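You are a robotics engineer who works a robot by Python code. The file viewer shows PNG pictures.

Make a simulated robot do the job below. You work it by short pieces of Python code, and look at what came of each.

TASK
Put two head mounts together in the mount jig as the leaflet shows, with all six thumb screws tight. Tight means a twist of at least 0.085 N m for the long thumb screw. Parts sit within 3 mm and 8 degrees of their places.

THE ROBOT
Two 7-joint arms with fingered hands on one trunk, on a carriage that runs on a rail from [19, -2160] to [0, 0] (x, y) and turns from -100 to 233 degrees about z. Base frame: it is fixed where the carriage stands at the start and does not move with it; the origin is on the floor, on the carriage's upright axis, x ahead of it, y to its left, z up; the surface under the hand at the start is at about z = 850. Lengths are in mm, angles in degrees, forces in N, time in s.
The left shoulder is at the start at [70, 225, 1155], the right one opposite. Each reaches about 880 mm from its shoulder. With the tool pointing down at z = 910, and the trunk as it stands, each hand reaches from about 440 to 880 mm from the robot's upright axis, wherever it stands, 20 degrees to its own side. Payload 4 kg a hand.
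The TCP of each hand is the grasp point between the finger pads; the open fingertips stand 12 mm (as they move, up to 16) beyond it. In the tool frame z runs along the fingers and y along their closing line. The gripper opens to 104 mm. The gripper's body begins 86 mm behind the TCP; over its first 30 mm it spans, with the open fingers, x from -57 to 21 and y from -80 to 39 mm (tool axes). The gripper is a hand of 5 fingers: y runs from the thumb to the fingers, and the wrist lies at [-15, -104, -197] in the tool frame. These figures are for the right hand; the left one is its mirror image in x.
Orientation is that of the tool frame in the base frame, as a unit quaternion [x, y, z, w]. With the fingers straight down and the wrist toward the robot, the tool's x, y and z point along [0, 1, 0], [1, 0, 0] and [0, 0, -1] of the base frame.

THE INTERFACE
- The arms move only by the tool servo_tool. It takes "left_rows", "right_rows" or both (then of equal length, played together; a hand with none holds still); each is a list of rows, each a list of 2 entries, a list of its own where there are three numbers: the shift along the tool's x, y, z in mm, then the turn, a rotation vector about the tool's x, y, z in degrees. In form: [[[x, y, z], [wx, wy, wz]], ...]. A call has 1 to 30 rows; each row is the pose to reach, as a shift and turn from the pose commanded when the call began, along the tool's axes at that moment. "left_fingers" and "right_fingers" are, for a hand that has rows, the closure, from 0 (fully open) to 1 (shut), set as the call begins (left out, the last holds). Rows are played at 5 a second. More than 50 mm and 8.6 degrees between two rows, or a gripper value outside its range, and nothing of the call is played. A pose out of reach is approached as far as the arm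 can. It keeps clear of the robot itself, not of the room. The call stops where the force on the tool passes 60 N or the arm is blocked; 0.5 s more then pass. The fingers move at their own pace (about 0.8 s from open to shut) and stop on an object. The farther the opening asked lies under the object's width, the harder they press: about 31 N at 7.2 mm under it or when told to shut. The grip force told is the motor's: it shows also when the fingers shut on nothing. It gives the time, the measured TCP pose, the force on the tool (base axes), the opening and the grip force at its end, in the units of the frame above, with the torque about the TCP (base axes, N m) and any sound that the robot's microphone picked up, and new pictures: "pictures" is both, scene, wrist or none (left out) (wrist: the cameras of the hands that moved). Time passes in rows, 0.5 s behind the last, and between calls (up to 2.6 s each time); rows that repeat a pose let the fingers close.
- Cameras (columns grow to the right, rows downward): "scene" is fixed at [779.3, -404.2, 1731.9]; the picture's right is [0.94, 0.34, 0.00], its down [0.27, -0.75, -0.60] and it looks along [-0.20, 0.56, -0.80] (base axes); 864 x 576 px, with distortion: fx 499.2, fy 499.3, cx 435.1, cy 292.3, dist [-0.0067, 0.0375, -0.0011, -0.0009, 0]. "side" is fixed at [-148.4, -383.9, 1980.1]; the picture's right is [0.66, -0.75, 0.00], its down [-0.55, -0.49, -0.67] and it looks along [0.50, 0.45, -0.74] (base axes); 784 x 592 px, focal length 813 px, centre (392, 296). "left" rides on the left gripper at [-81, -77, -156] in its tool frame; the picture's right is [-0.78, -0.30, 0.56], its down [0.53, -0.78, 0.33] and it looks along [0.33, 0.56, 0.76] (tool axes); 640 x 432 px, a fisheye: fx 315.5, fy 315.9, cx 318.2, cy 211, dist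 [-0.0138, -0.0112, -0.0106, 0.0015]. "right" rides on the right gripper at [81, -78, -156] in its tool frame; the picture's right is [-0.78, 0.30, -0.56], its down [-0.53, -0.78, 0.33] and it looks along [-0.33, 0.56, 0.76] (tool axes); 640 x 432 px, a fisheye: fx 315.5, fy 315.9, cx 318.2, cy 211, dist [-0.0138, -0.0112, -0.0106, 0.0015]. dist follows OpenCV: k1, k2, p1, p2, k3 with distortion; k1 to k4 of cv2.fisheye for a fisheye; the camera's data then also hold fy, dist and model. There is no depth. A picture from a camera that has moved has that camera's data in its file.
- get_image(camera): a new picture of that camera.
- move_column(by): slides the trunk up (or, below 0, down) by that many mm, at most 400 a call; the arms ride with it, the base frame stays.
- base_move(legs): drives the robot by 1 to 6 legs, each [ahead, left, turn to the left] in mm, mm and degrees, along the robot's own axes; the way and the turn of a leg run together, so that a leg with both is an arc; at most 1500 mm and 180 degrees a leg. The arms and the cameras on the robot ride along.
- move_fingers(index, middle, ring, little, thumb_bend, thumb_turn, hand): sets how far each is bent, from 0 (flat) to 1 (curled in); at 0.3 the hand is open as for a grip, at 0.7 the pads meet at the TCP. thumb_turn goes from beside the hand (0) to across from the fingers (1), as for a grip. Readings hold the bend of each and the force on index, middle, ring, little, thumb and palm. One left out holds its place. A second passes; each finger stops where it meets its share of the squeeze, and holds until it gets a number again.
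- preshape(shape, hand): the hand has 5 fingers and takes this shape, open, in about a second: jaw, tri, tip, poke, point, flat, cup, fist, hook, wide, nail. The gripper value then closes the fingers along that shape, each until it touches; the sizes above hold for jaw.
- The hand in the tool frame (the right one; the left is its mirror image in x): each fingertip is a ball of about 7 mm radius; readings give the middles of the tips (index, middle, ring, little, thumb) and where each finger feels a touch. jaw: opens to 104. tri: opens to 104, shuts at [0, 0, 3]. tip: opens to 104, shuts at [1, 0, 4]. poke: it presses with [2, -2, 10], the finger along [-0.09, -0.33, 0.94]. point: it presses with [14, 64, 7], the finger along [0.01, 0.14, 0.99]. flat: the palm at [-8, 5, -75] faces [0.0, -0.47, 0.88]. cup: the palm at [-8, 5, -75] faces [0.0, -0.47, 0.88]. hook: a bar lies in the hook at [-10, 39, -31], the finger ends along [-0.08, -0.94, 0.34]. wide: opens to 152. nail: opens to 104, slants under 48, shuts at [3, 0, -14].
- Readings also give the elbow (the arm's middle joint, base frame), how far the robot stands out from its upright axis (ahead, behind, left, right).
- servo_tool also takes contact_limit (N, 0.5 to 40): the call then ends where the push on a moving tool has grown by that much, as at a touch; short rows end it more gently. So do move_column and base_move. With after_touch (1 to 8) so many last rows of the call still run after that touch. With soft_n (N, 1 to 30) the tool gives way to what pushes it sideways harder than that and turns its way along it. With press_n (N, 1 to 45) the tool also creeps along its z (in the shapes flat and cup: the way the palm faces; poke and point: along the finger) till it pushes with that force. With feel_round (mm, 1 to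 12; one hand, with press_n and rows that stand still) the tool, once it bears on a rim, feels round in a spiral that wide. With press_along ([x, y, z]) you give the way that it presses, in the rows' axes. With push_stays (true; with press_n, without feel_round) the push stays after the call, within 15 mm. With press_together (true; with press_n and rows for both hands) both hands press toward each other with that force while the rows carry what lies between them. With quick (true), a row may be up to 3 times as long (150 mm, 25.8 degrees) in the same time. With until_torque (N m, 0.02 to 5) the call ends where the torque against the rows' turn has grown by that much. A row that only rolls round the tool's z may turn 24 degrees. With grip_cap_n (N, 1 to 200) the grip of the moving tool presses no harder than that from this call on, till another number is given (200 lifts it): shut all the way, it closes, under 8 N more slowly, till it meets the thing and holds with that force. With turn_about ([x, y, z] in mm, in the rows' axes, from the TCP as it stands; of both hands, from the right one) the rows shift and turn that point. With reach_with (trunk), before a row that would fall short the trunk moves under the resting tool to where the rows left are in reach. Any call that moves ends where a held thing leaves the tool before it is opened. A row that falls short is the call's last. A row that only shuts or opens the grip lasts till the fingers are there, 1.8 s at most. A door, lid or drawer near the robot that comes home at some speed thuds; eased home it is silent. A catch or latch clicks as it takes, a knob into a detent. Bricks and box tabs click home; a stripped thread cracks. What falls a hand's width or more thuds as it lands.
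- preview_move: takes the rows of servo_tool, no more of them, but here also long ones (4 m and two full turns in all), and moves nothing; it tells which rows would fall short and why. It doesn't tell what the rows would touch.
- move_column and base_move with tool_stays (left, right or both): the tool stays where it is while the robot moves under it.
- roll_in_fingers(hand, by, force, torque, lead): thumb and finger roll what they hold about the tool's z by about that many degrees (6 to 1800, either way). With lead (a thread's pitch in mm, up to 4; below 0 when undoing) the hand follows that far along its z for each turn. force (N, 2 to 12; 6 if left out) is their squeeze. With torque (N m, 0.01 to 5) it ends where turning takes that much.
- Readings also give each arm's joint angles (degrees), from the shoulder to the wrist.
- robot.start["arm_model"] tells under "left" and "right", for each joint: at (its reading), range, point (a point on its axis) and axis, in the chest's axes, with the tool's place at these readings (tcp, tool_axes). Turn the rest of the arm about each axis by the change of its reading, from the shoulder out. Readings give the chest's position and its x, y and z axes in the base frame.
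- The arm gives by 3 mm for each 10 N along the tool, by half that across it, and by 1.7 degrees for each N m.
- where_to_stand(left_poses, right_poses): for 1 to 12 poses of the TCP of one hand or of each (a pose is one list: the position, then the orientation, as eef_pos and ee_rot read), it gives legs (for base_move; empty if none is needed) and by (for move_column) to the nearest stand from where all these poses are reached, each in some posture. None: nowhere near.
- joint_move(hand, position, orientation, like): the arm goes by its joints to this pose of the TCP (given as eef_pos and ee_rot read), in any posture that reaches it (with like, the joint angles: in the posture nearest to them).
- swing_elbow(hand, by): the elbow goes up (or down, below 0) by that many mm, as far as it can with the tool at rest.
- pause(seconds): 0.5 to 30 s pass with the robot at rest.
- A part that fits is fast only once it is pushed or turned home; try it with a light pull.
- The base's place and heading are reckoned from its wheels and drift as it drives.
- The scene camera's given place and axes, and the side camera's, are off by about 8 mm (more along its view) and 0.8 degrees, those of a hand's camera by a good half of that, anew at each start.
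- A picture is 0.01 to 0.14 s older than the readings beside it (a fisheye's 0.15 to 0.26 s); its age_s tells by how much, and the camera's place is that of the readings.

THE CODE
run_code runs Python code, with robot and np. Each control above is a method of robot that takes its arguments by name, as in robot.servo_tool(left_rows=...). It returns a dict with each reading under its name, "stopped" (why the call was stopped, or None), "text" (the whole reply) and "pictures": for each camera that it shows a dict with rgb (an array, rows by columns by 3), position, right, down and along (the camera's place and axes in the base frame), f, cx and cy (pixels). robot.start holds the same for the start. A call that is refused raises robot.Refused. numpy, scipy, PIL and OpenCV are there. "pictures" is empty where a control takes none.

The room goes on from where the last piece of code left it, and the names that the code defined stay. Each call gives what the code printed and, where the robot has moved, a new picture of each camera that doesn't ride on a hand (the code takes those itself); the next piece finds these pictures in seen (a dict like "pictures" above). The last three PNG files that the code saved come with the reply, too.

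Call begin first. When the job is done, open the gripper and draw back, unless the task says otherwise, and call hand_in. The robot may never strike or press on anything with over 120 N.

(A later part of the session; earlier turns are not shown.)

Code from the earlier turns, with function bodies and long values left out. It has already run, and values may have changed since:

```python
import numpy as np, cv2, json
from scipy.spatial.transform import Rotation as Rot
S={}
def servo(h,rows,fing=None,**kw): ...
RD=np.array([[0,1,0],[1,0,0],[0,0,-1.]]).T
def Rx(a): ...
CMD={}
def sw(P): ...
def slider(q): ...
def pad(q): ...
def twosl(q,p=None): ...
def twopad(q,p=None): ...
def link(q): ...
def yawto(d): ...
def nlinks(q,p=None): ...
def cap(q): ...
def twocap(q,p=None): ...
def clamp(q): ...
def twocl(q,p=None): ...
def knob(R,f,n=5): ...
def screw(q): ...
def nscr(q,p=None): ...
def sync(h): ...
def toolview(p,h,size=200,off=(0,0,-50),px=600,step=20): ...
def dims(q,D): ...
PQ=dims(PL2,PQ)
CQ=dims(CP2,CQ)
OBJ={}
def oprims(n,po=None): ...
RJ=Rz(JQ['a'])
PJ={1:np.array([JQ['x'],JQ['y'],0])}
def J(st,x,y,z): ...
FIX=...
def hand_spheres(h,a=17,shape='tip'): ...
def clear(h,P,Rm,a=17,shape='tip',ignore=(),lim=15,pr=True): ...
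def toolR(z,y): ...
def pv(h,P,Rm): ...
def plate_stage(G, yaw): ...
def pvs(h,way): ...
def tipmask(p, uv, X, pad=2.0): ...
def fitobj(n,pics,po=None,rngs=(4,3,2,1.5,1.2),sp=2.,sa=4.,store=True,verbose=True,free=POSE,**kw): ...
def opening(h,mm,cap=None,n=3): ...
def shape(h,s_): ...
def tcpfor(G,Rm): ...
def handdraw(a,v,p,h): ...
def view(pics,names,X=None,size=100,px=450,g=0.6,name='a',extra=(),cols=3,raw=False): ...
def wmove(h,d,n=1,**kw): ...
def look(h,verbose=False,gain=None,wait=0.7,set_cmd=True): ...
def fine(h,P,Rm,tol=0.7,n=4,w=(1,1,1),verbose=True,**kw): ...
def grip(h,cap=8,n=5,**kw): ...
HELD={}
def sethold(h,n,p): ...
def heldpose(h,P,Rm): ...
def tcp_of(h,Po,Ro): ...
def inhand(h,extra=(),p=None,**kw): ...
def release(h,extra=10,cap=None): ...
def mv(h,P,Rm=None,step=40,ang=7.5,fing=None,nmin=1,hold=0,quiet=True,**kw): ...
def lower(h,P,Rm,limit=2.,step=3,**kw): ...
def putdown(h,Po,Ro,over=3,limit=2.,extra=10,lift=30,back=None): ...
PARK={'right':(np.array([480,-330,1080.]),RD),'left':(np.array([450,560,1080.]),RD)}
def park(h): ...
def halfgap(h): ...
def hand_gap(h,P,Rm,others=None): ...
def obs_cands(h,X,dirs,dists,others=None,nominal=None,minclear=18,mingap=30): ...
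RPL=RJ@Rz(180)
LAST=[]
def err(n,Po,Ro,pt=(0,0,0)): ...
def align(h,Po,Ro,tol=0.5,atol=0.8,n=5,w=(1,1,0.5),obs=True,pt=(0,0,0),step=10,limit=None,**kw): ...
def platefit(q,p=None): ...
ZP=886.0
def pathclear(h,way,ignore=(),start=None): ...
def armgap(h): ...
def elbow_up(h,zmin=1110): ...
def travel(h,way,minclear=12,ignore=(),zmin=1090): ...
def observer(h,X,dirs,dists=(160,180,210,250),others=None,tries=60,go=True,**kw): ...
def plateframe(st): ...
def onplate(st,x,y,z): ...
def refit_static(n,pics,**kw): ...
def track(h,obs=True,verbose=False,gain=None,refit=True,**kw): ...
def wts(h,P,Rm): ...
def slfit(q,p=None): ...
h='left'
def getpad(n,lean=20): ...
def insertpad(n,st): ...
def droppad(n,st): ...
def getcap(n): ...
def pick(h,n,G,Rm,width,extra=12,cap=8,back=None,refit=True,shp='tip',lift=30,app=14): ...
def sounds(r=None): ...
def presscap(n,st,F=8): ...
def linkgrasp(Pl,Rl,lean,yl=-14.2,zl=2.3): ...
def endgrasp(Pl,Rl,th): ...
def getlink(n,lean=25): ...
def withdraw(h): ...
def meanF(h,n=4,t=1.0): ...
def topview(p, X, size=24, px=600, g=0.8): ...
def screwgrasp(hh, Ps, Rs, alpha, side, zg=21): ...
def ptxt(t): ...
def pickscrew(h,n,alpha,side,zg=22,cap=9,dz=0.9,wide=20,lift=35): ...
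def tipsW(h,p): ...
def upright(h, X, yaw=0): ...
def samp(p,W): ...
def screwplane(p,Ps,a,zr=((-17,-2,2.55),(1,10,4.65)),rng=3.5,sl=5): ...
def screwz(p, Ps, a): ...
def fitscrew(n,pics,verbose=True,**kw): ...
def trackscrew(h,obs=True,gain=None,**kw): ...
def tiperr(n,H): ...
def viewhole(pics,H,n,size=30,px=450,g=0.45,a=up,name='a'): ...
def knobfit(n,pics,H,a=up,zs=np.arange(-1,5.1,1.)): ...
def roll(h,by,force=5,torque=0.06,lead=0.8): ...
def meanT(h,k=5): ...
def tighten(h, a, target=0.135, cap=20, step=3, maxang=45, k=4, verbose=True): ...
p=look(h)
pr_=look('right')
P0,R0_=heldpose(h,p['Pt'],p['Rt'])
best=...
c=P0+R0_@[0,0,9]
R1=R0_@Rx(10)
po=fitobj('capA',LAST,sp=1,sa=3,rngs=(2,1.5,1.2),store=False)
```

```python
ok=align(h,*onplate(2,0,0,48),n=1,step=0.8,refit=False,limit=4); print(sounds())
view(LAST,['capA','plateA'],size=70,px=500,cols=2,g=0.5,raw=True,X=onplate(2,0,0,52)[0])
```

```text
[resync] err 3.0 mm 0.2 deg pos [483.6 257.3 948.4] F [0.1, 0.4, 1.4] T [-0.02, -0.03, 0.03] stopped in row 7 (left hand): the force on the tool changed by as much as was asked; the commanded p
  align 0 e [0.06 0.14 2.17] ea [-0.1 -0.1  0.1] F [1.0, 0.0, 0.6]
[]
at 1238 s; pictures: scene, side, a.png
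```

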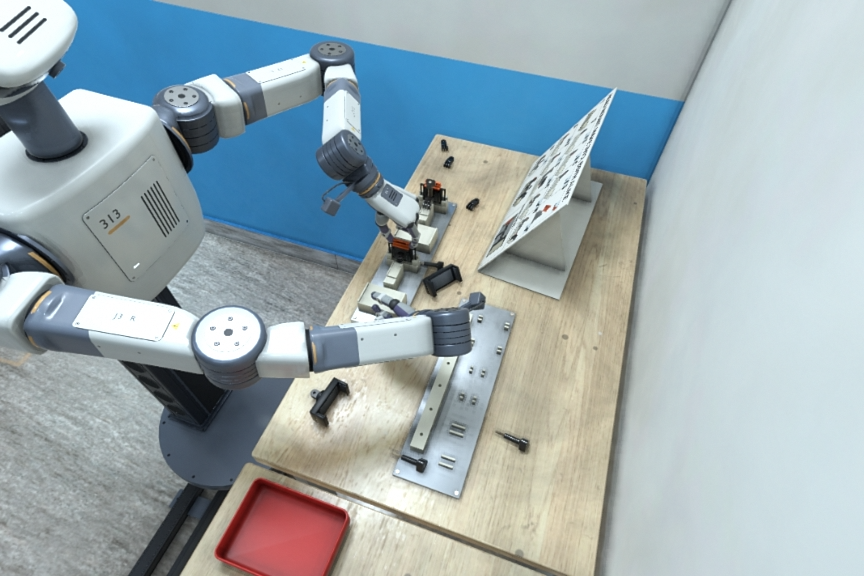

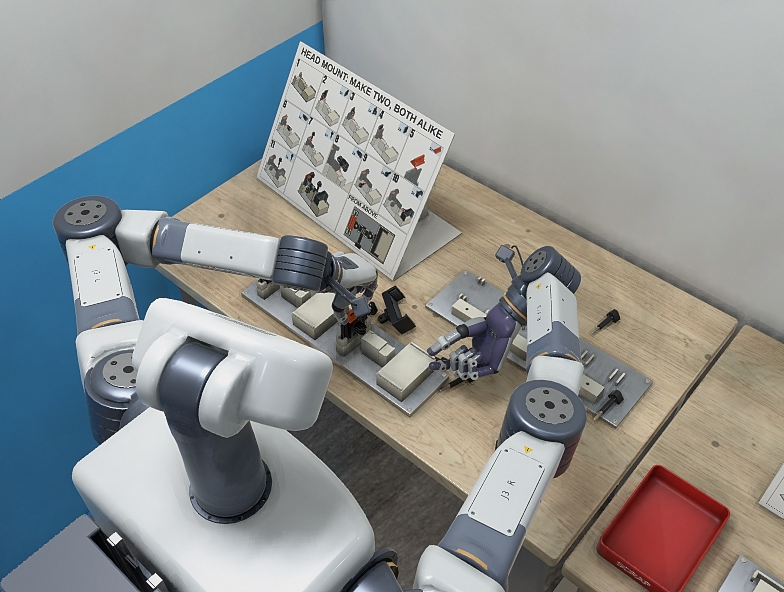

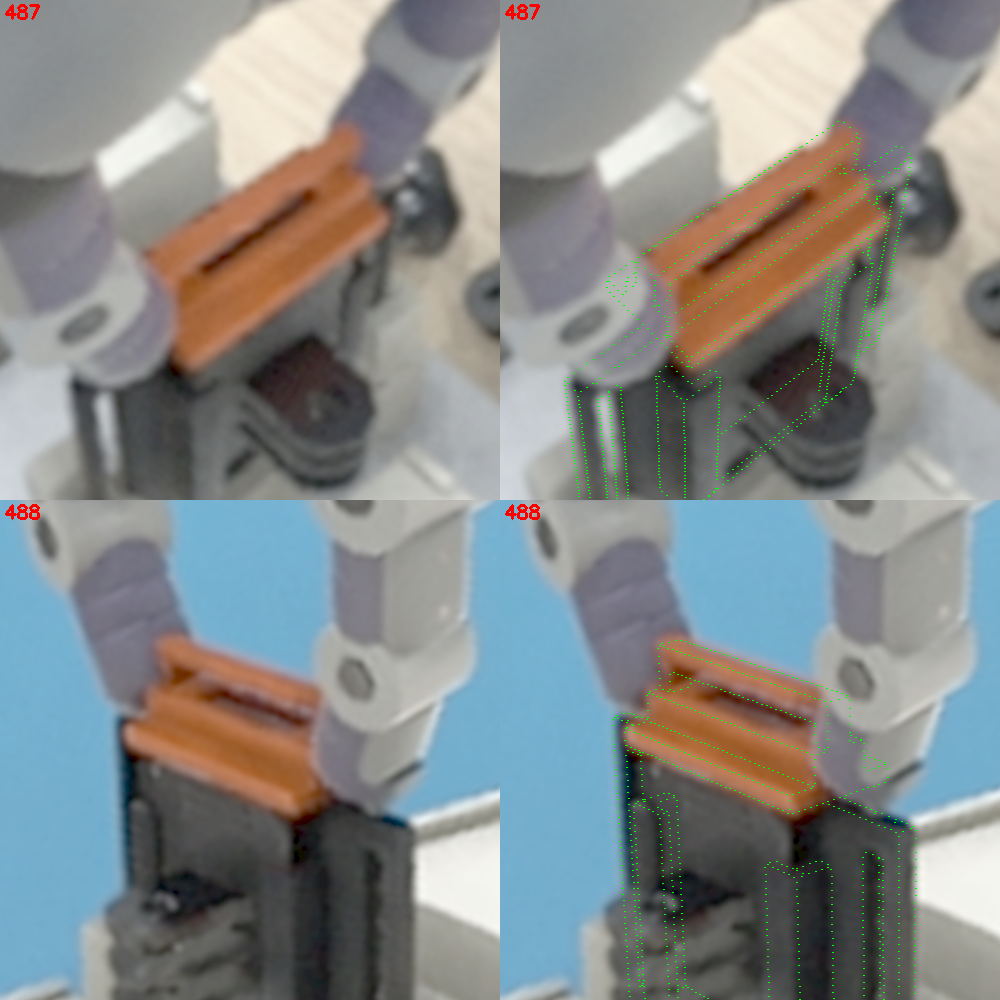

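```python
S.pop('heard',None); presscap('capA',2); print(S.get('heard'))
```

```text
fit capA n 273 med 0.14 d [0.1  1.74 0.46] da [-1.8  0.1  0.1] sd [0.12 0.11 0.1  0.77 0.38 0.43]
  fit plateA n 419 med 0.25 d [0.19 0.77 0.22] da [-1.8 -0.4 -0. ] sd [0.08 0.08 0.14 0.22 0.25 0.18]
before (array([0.098, 0.286, 0.901]), array([-0.066,  0.412,  0.132]))
  fine 1 e [-0.14 -0.19 -0.6 ] ea [ 0.02 -0.15 -0.21] nm 453
  [resync] err 7.1 mm 0.2 deg pos [482.4 259.3 962.1] F [-0.3, -1.3, 0.7] T [0.01, 0.02, 0.01] stopped in row 11 (left hand): the force on the tool changed by as much as was asked; the commanded 
['heard: snap'] [0.0, 0.1, 0.0, 0.0, 0.4, 0.1]
pressed to [-0.416  0.632  0.708] [0.0, -1.1, 0.7]
  fit capA n 316 med 0.21 d [-0.34 -0.41  0.07] da [-1.6 -0.   0.1] sd [0.12 0.1  0.1  0.7  0.38 0.39]
  fit plateA n 430 med 0.28 d [-0.04 -0.15 -0.03] da [-0.1 -0.  -0.1] sd [0.09 0.08 0.15 0.26 0.27 0.17]
after (array([-0.191, -0.196,  1.004]), array([-1.605,  0.435,  0.372])) (array([0.613, 0.317, 0.143]), array([ 0.611, -0.135, -0.251]))
snap
at 1254 s; pictures: scene, side, a.png
```

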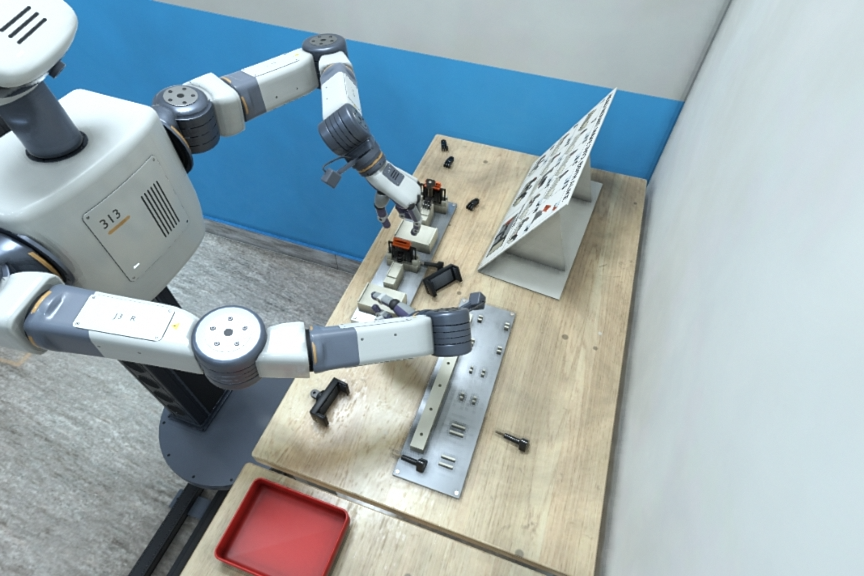

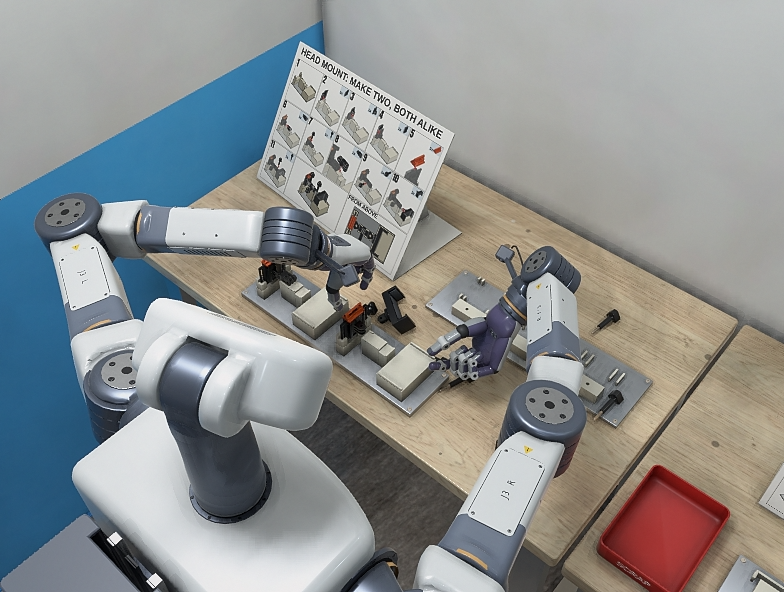

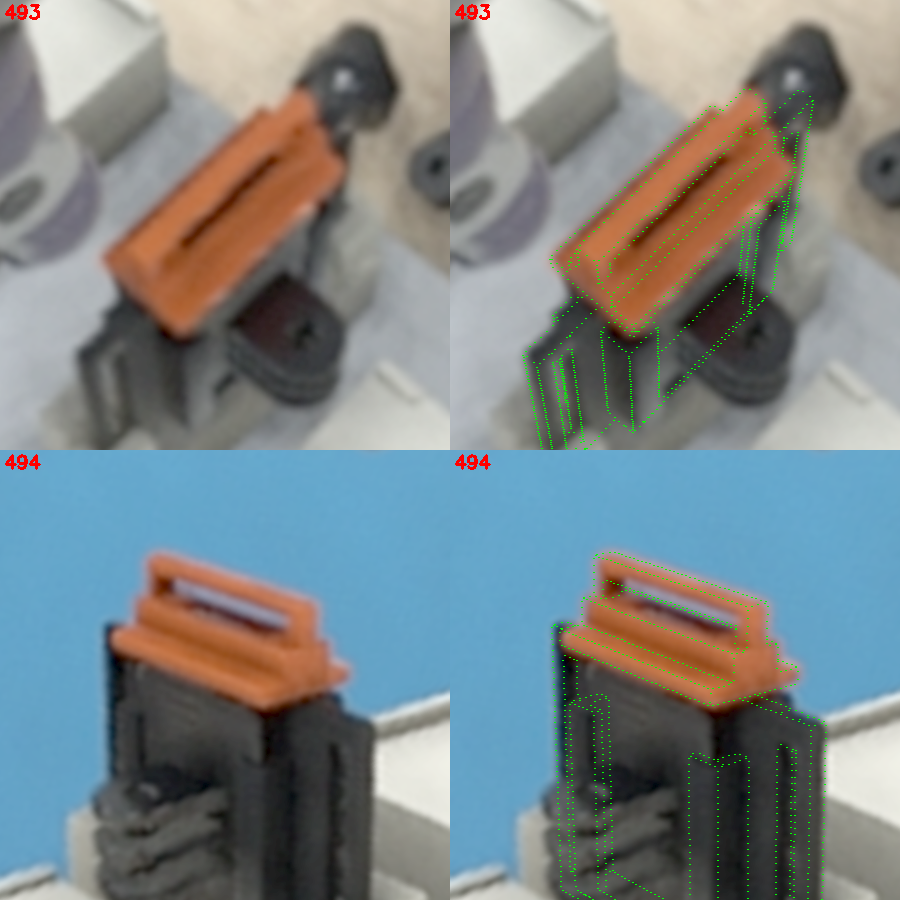

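```python
def retreat(hh):
    P,Rm=CMD[hh]
    for mid in([540,-100,1080],[500,-200,1080],[560,0,1080]):
        way=[(np.array([P[0],P[1]-10,max(P[2]+60,1030)]),Rm),(np.array(mid,float),RD),PARK[hh]]
        if pvs(hh,way)=='ok' and pathclear(hh,way[1:],start=way[0])[0]>20: 
            for w in way: mv(hh,*w); elbow_up(hh,1090)
            return print('parked',S[hh+'_joint angles'])
    print('no way',pvs(hh,way))
wmove(h,[0,10,60]); retreat('right')
refit_static('sliderA',[LAST[0],LAST[1]]) if False else None
OBJ['sliderA']=onplate(2,0,-1.8,9.4); OBJ['padB']=onplate(2,0,1.7,5.4)
mv(h,[480,450,1060],RD); look(h,gain=1)
p=getlink('link2'); view([p],['link2'],size=70,px=500,cols=2,g=0.5,raw=True)
```

```text
parked [115.3, 79.4, -95.5, 123.4, -101.3, 77.0, -134.6]
  at [459. 650. 923.] elbow [40.9, 564.6, 1172.5] clear (99,) arm (117, 'plateB')
  clear [(1.6, 'table', 'indextip')]
  fine 1 e [-0.31  0.63  0.04] ea [ 0.09 -0.07 -0.12] nm 553
  fit link2 n 305 med 0.19 d [ 0.04 -0.07 -0.  ] da [ 0.   0.  -0.2] sd [0.07 0.1  0.31]
  at grasp e [-0.24  0.16 -0.3 ]
  grip open 9.7 force 8.0 ff [10.7, 0.0, 0.0, 0.0, 7.8, 0.0] F [-0.3, 1.3, 2.1] tips [-1.3 11.4  4.3] [  0.5 -14.3   3.7] None
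  fit link2 n 83 med 0.16 d [-1.56  0.25 -0.5 ] da [-0.2 -1.2  0.1] sd [0.45 0.59 0.56 1.09 1.53 0.96]
  open 10.5 [4.0, 0.0, 0.0, 0.0, 3.9, 0.0]
at 1280 s; pictures: scene, side, a.png
```

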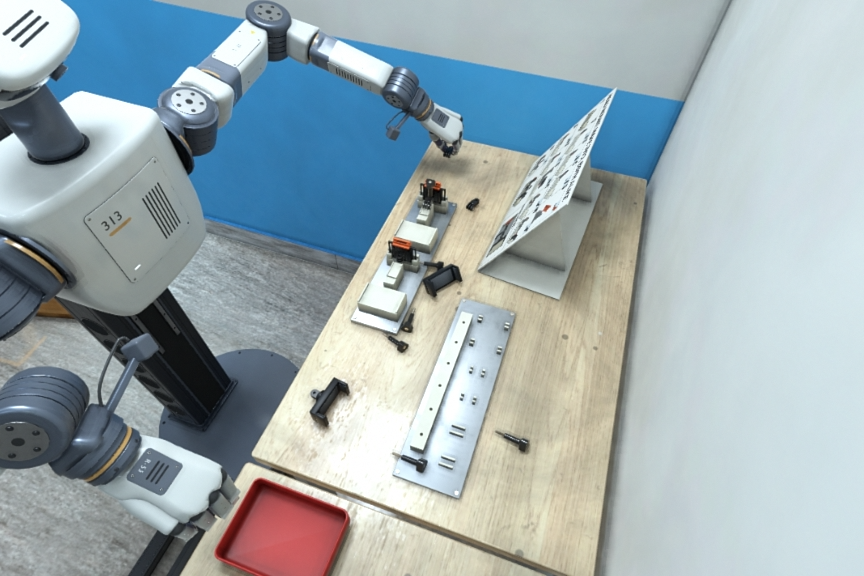

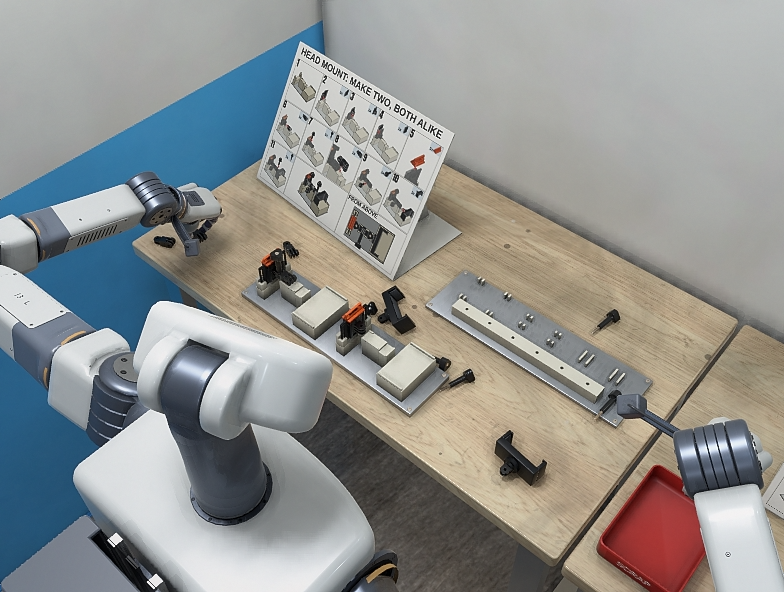

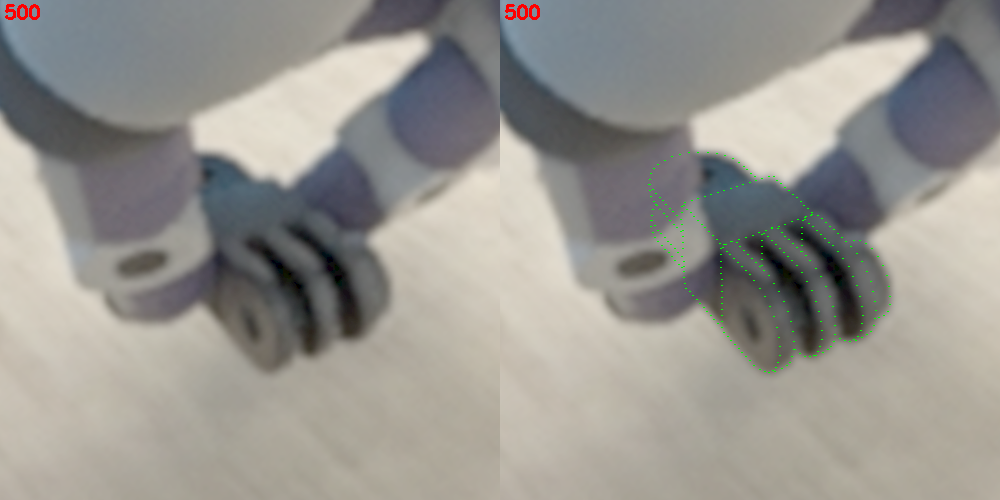

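```python
grip(h,9); p=inhand(h,sp=.7,sa=2); print(S[h+'_touch'],HELD)
Ph,Rh=tcp_of(h,J(2,0,-38,925),RJ); Plow,_=tcp_of(h,J(2,0,-17,911.5),RJ)
print(clear(h,Plow,Rh,15,ignore=['link2']))
travel(h,[(CMD[h][0]*[1,1,0]+[0,0,1040],CMD[h][1]),(Ph*[1,1,0]+[0,0,1040],Rh),(Ph+[0,0,8],Rh)],ignore=['link2'],minclear=10); look(h,gain=1)
X=J(2,0,-25,912)
way=observer('right',X,[[0.95,-0.3,0.25],[0.85,-0.5,0.25],[0.75,-0.6,0.3],[0.6,-0.8,0.3]],dists=(180,210,250,290),others=[CMD[h],(Plow,Rh)],tries=200)
track(h,verbose=True,obs=way is not None); refit_static('plateA',LAST); OBJ['sliderA']=onplate(2,0,-1.8,9.4); refit_static('sliderA',LAST)
print(err('plateA',J(2,0,0,ZP),RPL),err('link2',J(2,0,-38,925),RJ),S[h+'_finger forces'])
view(LAST,['link2','sliderA'],size=80,px=500,cols=2,g=0.5,raw=True,X=X+[0,-10,5])
```

```text
grip open 11.1 force 4.1 ff [4.4, 0.0, 0.0, 0.1, 4.4, 0.0] F [0.2, 0.0, -0.6] tips [-0.8 12.   3.9] [ -0.4 -15.5   3.4] None
  fit link2 n 83 med 0.17 d [ 0.2  -0.1   0.34] da [ 0.1  0.6 -0.5] sd [0.34 0.44 0.42 0.94 1.29 0.85]
[[-1.8, 6.4, 4.6], None, None, None, [0.1, -8.7, 2.6]] {'left': ('link2', array([11.091, -0.851, 11.204]), array([[-0.006,  0.904,  0.427],
       [ 1.   ,  0.01 , -0.008],
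       [-0.011,  0.427, -0.904]]))}
  clear [(0.9, 'jig', 'indextip'), (6.0, 'sliderA', 'indextip'), (9.2, 'capA', 'ring'), (11.4, 'plateA', 'ring')]
[(0.9, 'jig', 'indextip'), (6.0, 'sliderA', 'indextip'), (9.2, 'capA', 'ring'), (11.4, 'plateA', 'ring')]
  at [484. 206. 938.] elbow [328.8, 444.8, 1159.7] clear (22.1, 'sliderA', 'indextip') arm (115, 'capA')
  observer right try 1 dist 250 P [492.  84. 923.] z [-0.77  0.59 -0.23] y [-0.14 -0.52 -0.85] gap 70
  elbow [407.0, -191.3, 1121.0] (111, 'jig')
  fit link2 n 126 med 0.11 d [-0.17 -0.54 -0.16] da [0.2 0.1 0. ] sd [0.18 0.16 0.17 0.76 1.12 0.81]
  fit plateA n 353 med 0.31 d [ 0.05 -0.12  0.08] da [ 0.2  0.2 -0.1] sd [0.08 0.16 0.12 0.41 0.27 0.32]
  fit sliderA n 95 med 0.42 d [-0.51 -0.17  0.37] da [1.3 0.1 0. ] sd [0.4  0.33 0.18 0.72 0.75 0.91]
(array([0.58 , 0.278, 0.224]), array([ 0.775,  0.04 , -0.395])) (array([ 3.42 , -0.946,  6.162]), array([0.177, 0.207, 0.361])) [4.4, 0.1, 0.1, 0.0, 4.3, 0.0]
at 1296 s; pictures: scene, side, a.png
```

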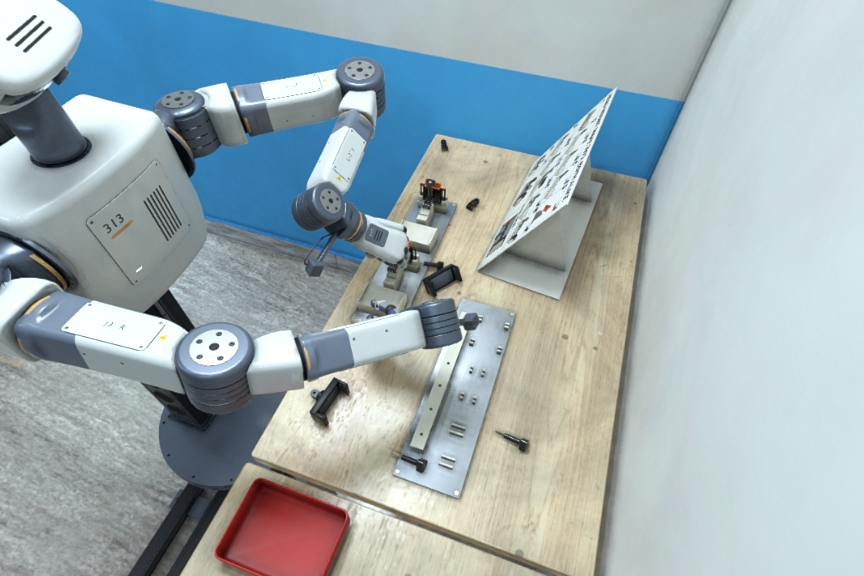

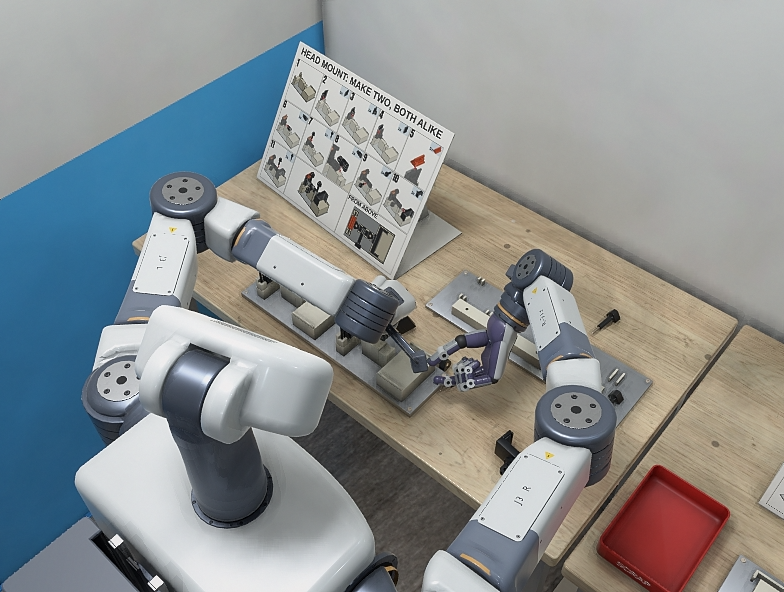

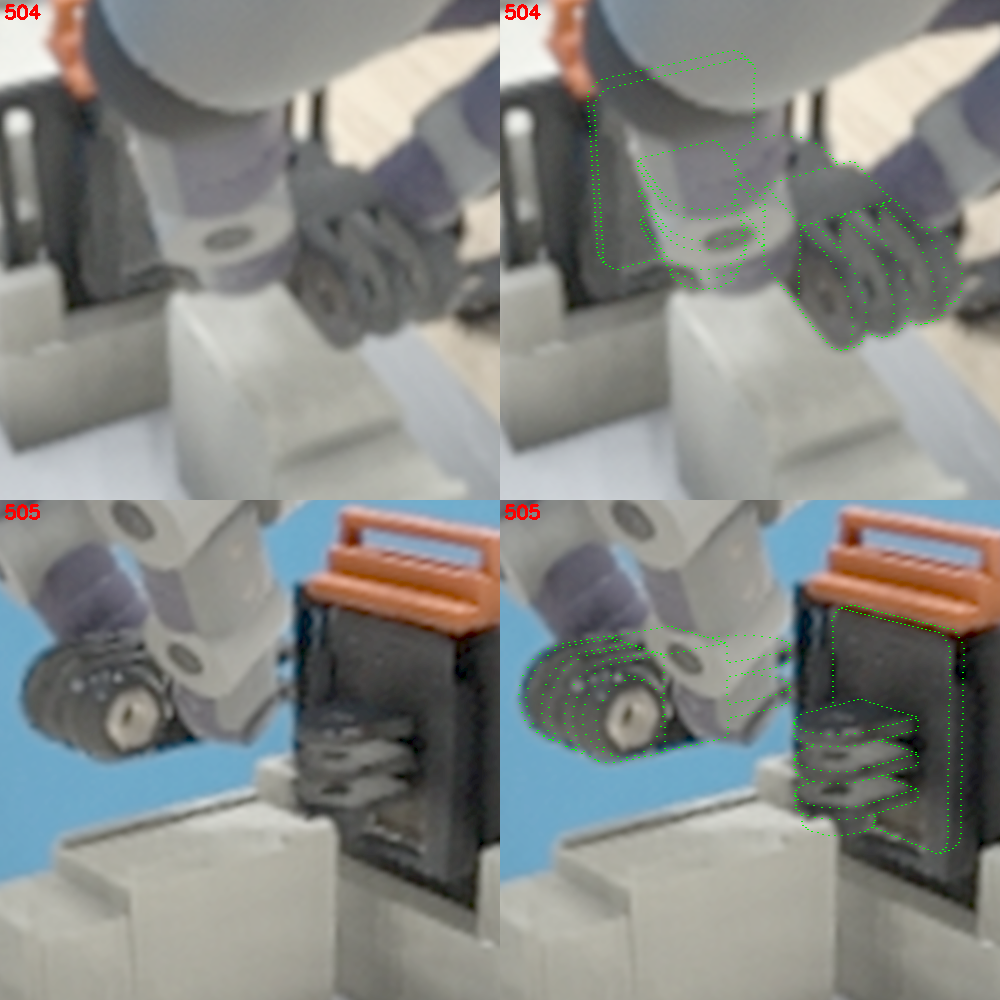

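```python
Ps,Rs=OBJ['sliderA']; HS=Ps+Rs@[0,-14.5,15.6]; print(RJ.T@(HS-PJ[2]))
align(h,J(2,0.2,-35,917),RJ,tol=0.8,n=2,refit=False,obs=False,step=4)
ok=align(h,J(2,0.2,-33.5,911.7),RJ,tol=0.45,n=3,refit=False,obs=False,step=1.2,limit=2,w=(1,0.4,1))
track(h,refit=False); po=fitobj('link2',LAST,store=False,sp=.7,sa=1.5,rngs=(2,1.5,1.2),occ=FIX['jig']); print(RJ.T@(po[0]-PJ[2]))
view(LAST,['link2','sliderA'],size=55,px=500,cols=2,g=0.45,raw=True,X=J(2,0,-30,912))
```

```text
[ -0.034 -16.442 911.298]
  align 0 e [0.58 0.92 1.87] ea [ 0.2  0.2 -0.2] F [0.0, -0.2, 0.6]
  align 1 e [-0.14  0.37 -0.27] ea [-0.1 -0.4 -0.1] F [0.4, -0.3, -0.7]
  align 0 e [-0.47 -0.19  0.07] ea [-0.4  0.  -0.2] F [0.2, -0.7, -0.1]
  align 1 e [-0.71 -0.11  0.31] ea [0.2 0.2 0.4] F [0.2, 0.5, 0.0]
  align 2 e [-0.35 -0.03  0.42] ea [ 0.3 -0.3 -0.2] F [-0.2, 0.1, -0.6]
  fit link2 n 109 med 0.17 d [0.19 0.19 0.01] da [-0.2  0.7  0.2] sd [0.18 0.15 0.19 0.88 1.13 0.79]
[  0.004 -33.392 912.112]
at 1305 s; pictures: scene, side, a.png
```

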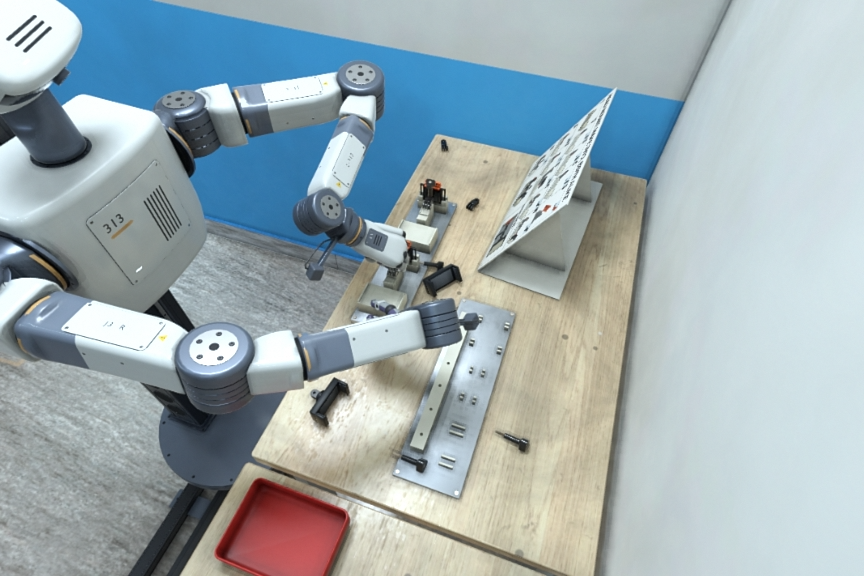

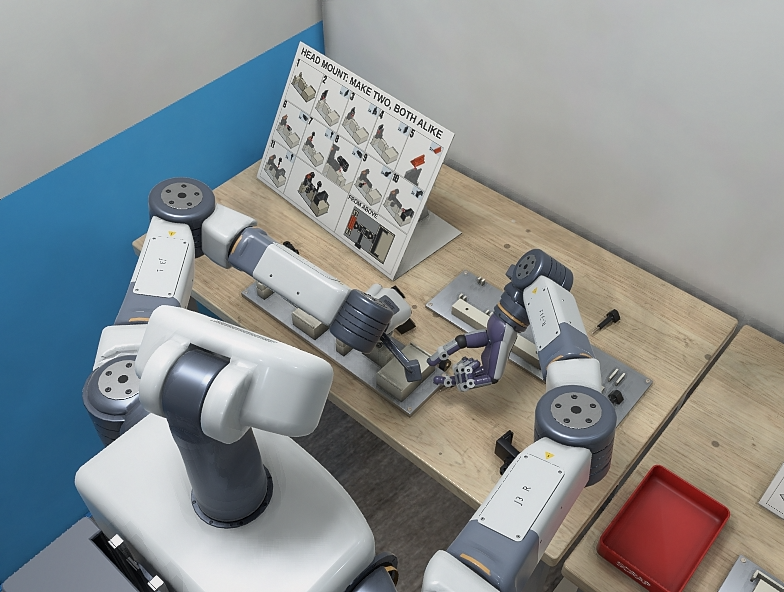

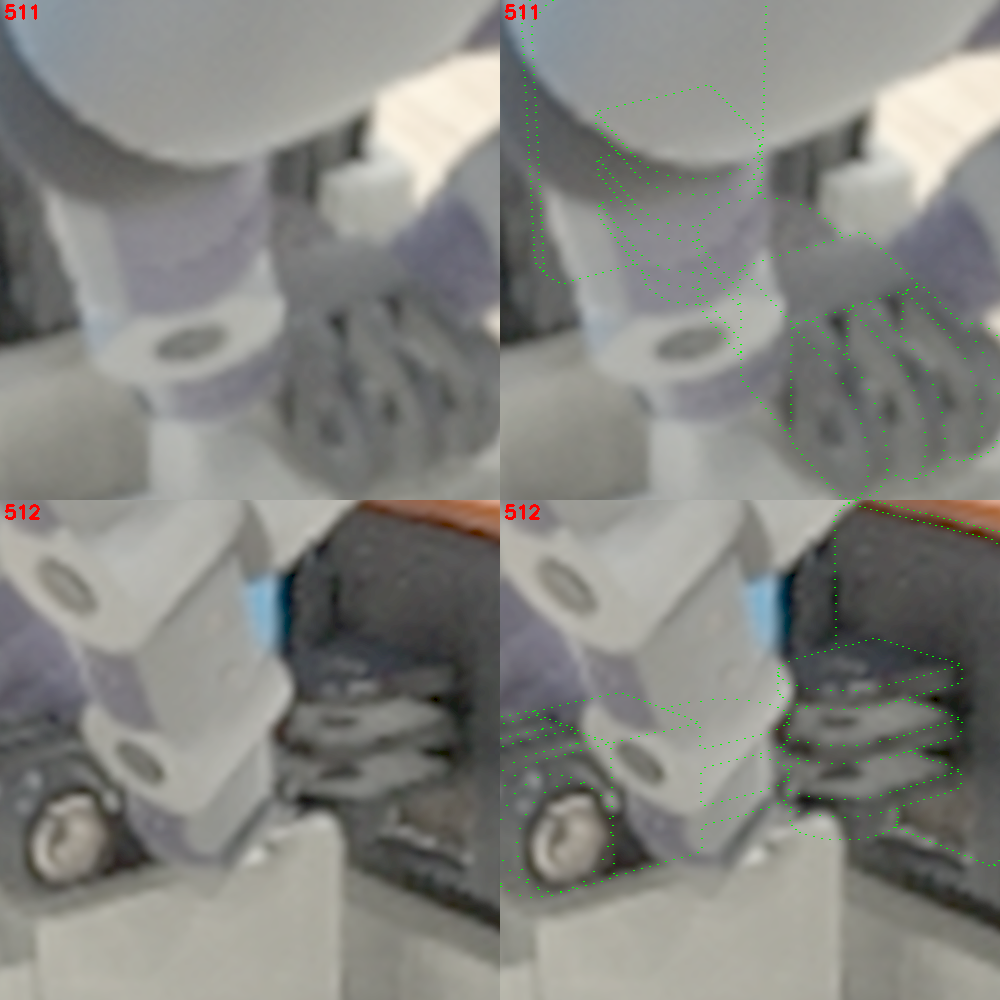

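```python
ok=align(h,J(2,0.2,-28,911.5),RJ,n=1,refit=False,obs=False,step=1.0,limit=2)
if ok: ok=align(h,J(2,0.1,-22,911.5),RJ,n=1,refit=False,obs=False,step=1.0,limit=2.5)
if ok: ok=align(h,J(2,0.1,-16.3,911.5),RJ,n=2,tol=0.5,refit=False,obs=False,step=1.0,limit=2.5)
track(h,refit=False); po=fitobj('link2',LAST,store=False,sp=.7,sa=1.5,rngs=(2,1.5,1.2),occ=FIX['jig']+oprims('sliderA')); print(RJ.T@(po[0]-PJ[2]),S[h+'_finger forces'])
view(LAST,['link2','sliderA'],size=55,px=500,cols=2,g=0.45,raw=True,X=J(2,0,-25,912))
```

```text
[resync] err 3.4 mm 0.4 deg pos [483.9 213.5 917.3] F [0.0, 1.0, 0.7] T [0.01, -0.03, 0.01] stopped in row 5 (left hand): the force on the tool changed by as much as was asked; the commanded p
  align 0 e [-0.23 -3.02 -0.06] ea [-0.3 -0.1 -0.1] F [-0.8, -0.2, 1.4]
  fit link2 n 119 med 0.22 d [0.52 0.04 0.64] da [-0.8 -0.   0.7] sd [0.19 0.16 0.2  0.88 1.07 0.8 ]
[  0.177 -31.124 911.594] [4.3, 0.0, 0.0, 0.1, 4.3, 0.0]
at 1308 s; pictures: scene, side, a.png
```

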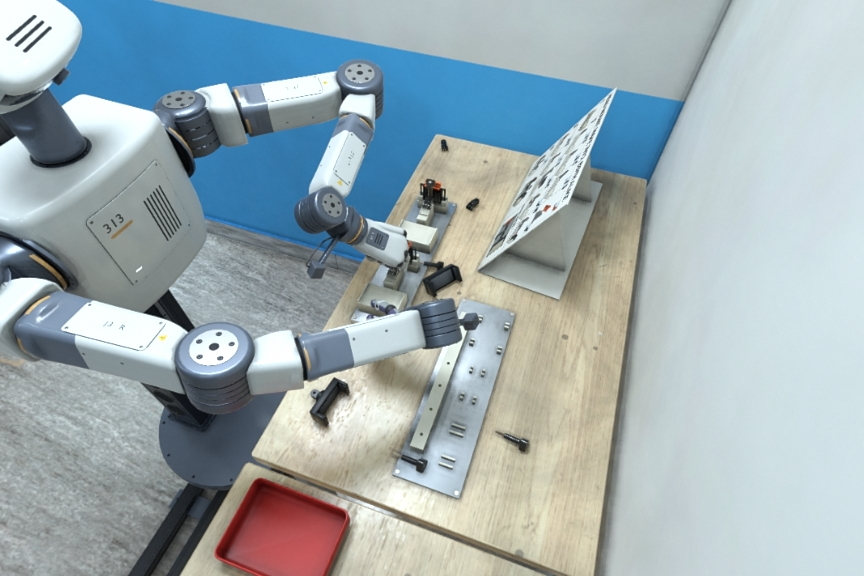

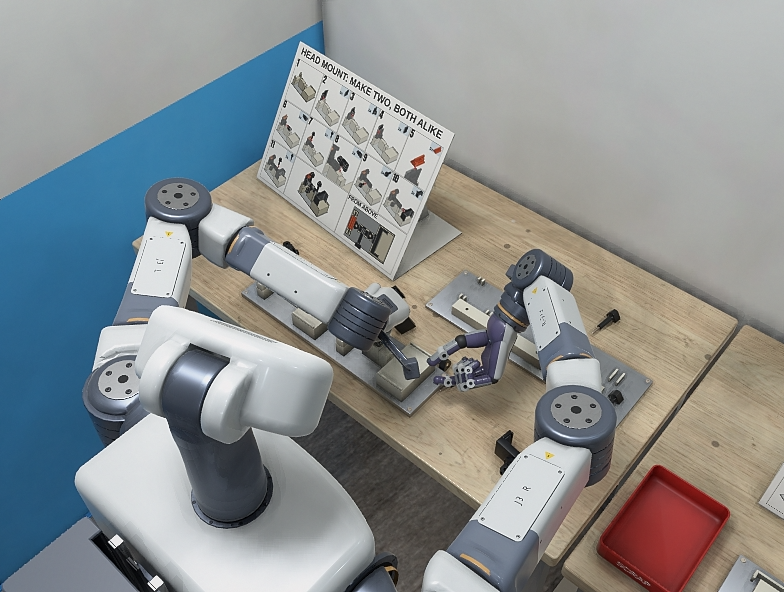

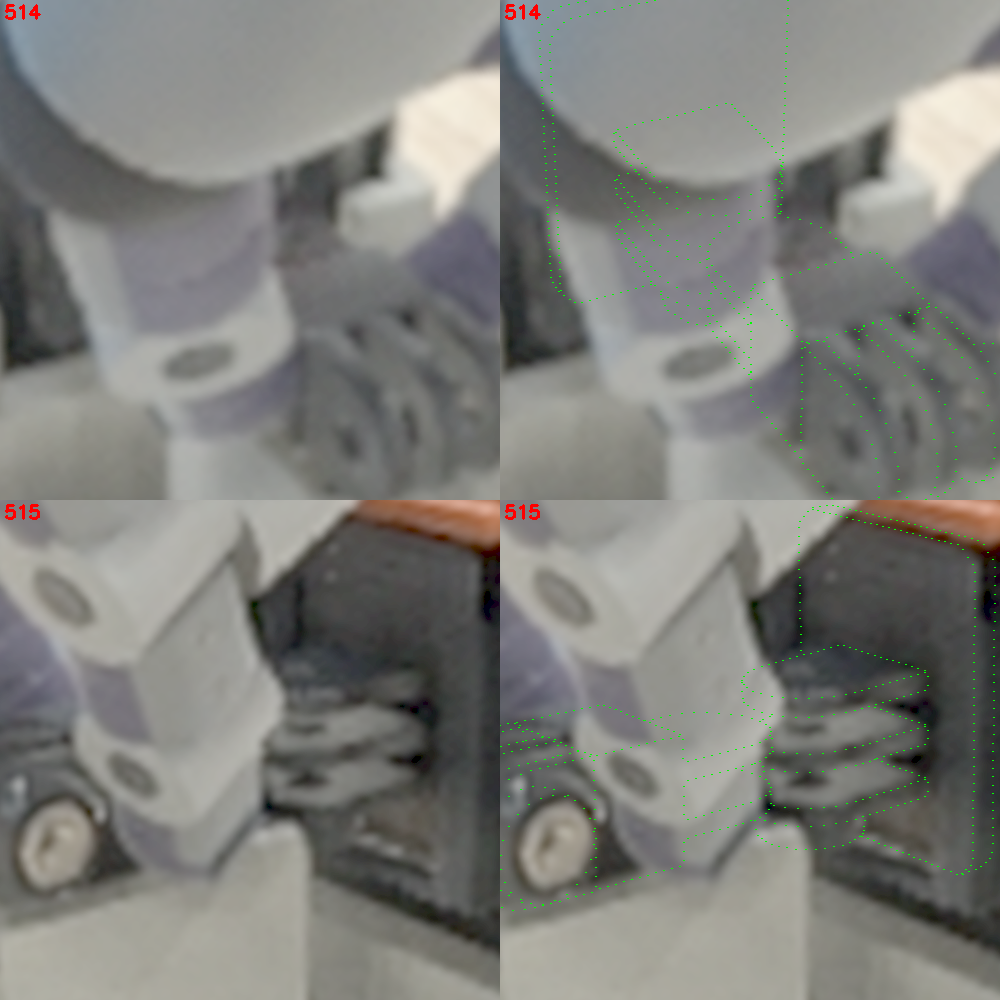

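```python
Rm=CMD[h][1]
align(h,J(2,0.2,-31,911.9),RJ,n=1,refit=False,obs=False,step=1.0)
r=servo(h,[[[0,0,0],[0,0,0]]]*6,press_n=2,press_along=(Rm.T@RJ[:,1]).tolist()); print(r['stopped'],r[h+'_mean force'],r[h+'_wrist_torque'],r[h+'_finger forces'],r[h+'_touch'])
track(h,refit=False,gain=1); print(RJ.T@(OBJ['link2'][0]-PJ[2]))
po=fitobj('link2',LAST,store=False,sp=.7,sa=1.5,rngs=(2,1.5,1.2),occ=FIX['jig']+oprims('sliderA')); print(RJ.T@(po[0]-PJ[2]),S[h+'_finger forces'])
view(LAST,['link2','sliderA'],size=55,px=500,cols=2,g=0.45,raw=True,X=J(2,0,-25,912))
```

```text
align 0 e [-0.59  0.2  -0.57] ea [0.2 0.1 0.4] F [-0.2, -0.8, 0.4]
None [0.0, 0.16, 0.17] [0.01, 0.01, -0.01] [4.2, 0.1, 0.0, 0.1, 4.4, 0.0] [[-0.2, 7.3, 4.2], None, None, None, [0.0, -7.7, 2.1]]
[  0.506 -27.267 911.566]
  fit link2 n 113 med 0.27 d [ 0.46 -0.09  0.44] da [-0.8  1.1  0.5] sd [0.22 0.17 0.23 1.04 1.1  0.93]
[  0.841 -27.382 911.846] [4.4, 0.0, 0.0, 0.0, 4.3, 0.1]
at 1312 s; pictures: scene, side, a.png
```

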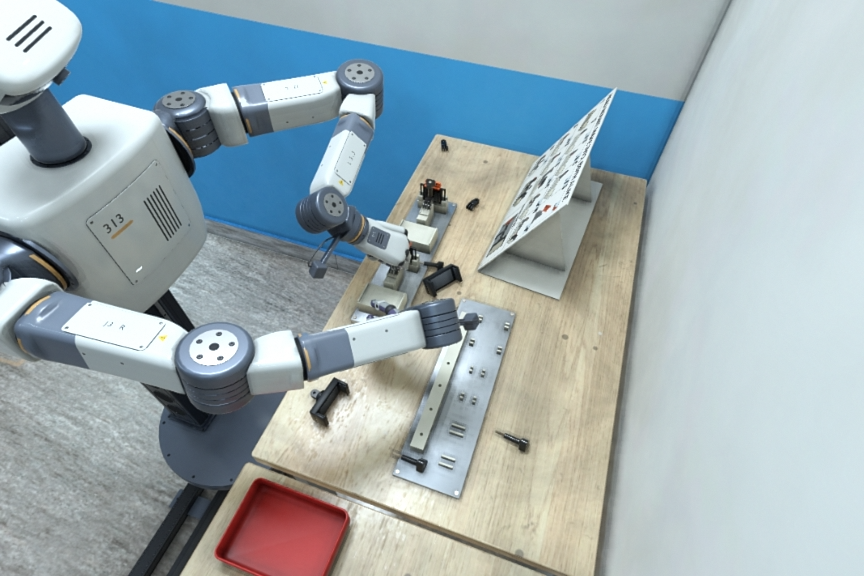

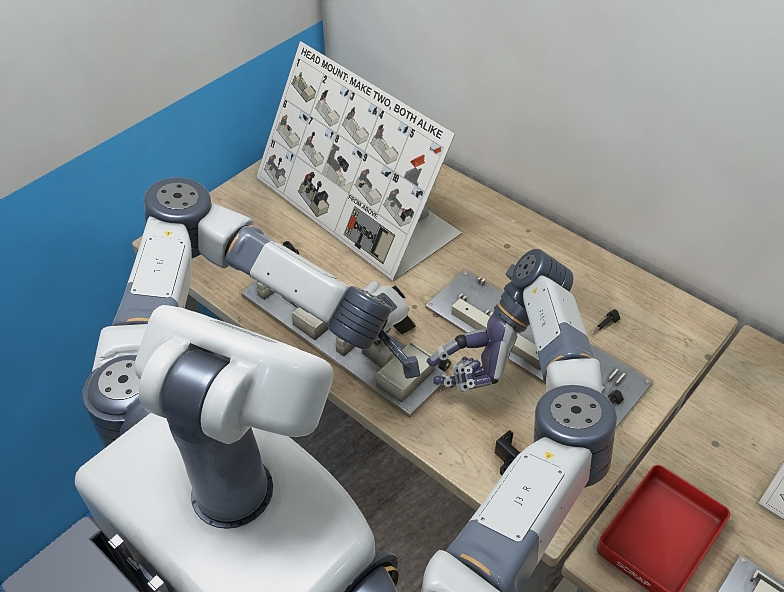

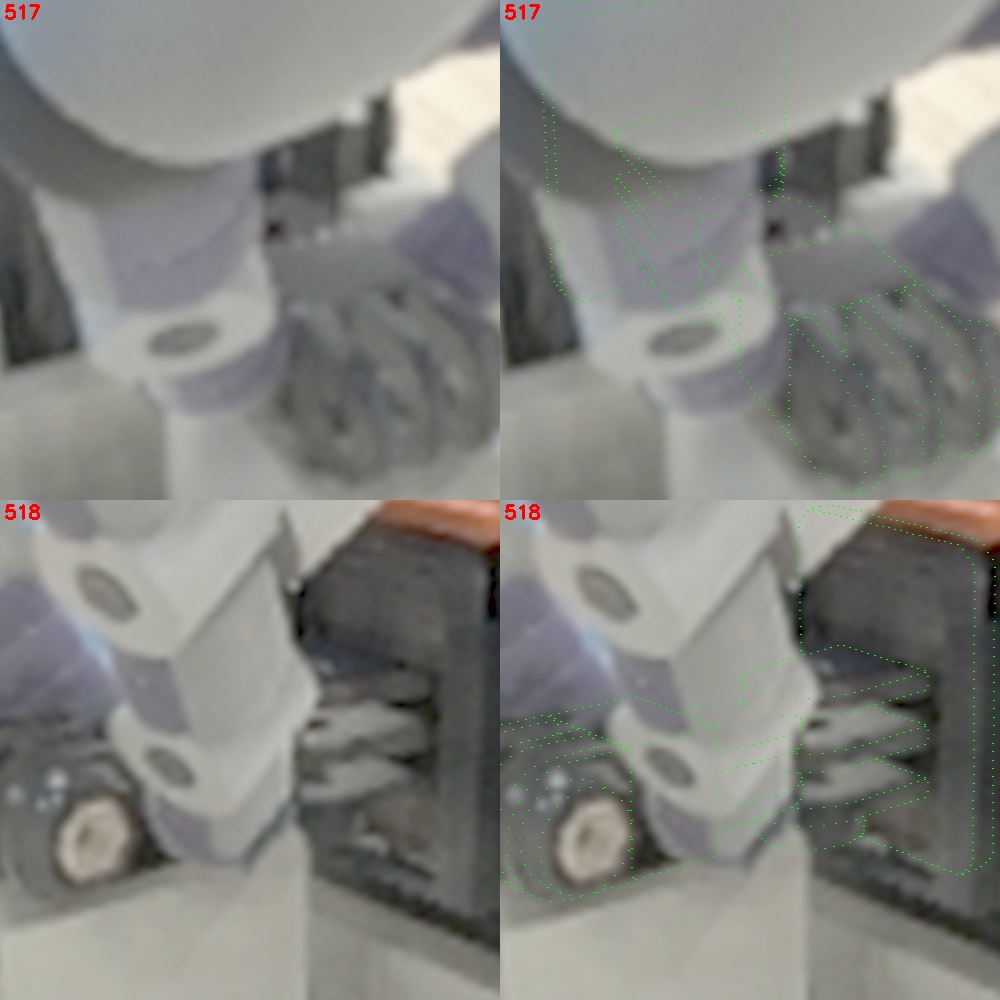

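```python
ok=align(h,J(2,0.0,-21,911.6),RJ,n=1,refit=False,obs=False,step=1.0,limit=3)
if ok: ok=align(h,J(2,0.0,-16.2,911.6),RJ,n=2,tol=0.5,refit=False,obs=False,step=1.0,limit=3)
track(h,refit=False); po=fitobj('link2',LAST,store=False,sp=.7,sa=1.5,rngs=(2,1.5,1.2),occ=FIX['jig']+oprims('sliderA')); print(RJ.T@(po[0]-PJ[2]),S[h+'_finger forces'],meanF(h,3,0.5))
view(LAST,['link2','sliderA'],size=55,px=500,cols=2,g=0.45,raw=True,X=J(2,0,-25,912))
```

```text
align 0 e [-0.15  0.21  0.74] ea [ 0.2  0.1 -0.1] F [-0.5, 0.8, 0.3]
  align 0 e [-0.7   0.03  0.44] ea [ 0.1  0.1 -0.1] F [-0.5, -0.3, -1.4]
  align 1 e [-0.56 -0.3  -0.35] ea [-0.3 -0.1 -0.1] F [0.5, 0.2, 1.2]
  fit link2 n 106 med 0.20 d [ 0.51 -0.18  0.7 ] da [-0.7  0.5  0.4] sd [0.25 0.17 0.25 1.09 1.1  0.98]
[ -0.129 -16.659 911.751] [4.8, 0.0, 0.0, 0.0, 3.7, 0.0] (array([ 2.   , -0.033,  1.067]), array([0.535, 0.655, 0.386]))
at 1320 s; pictures: scene, side, a.png
```

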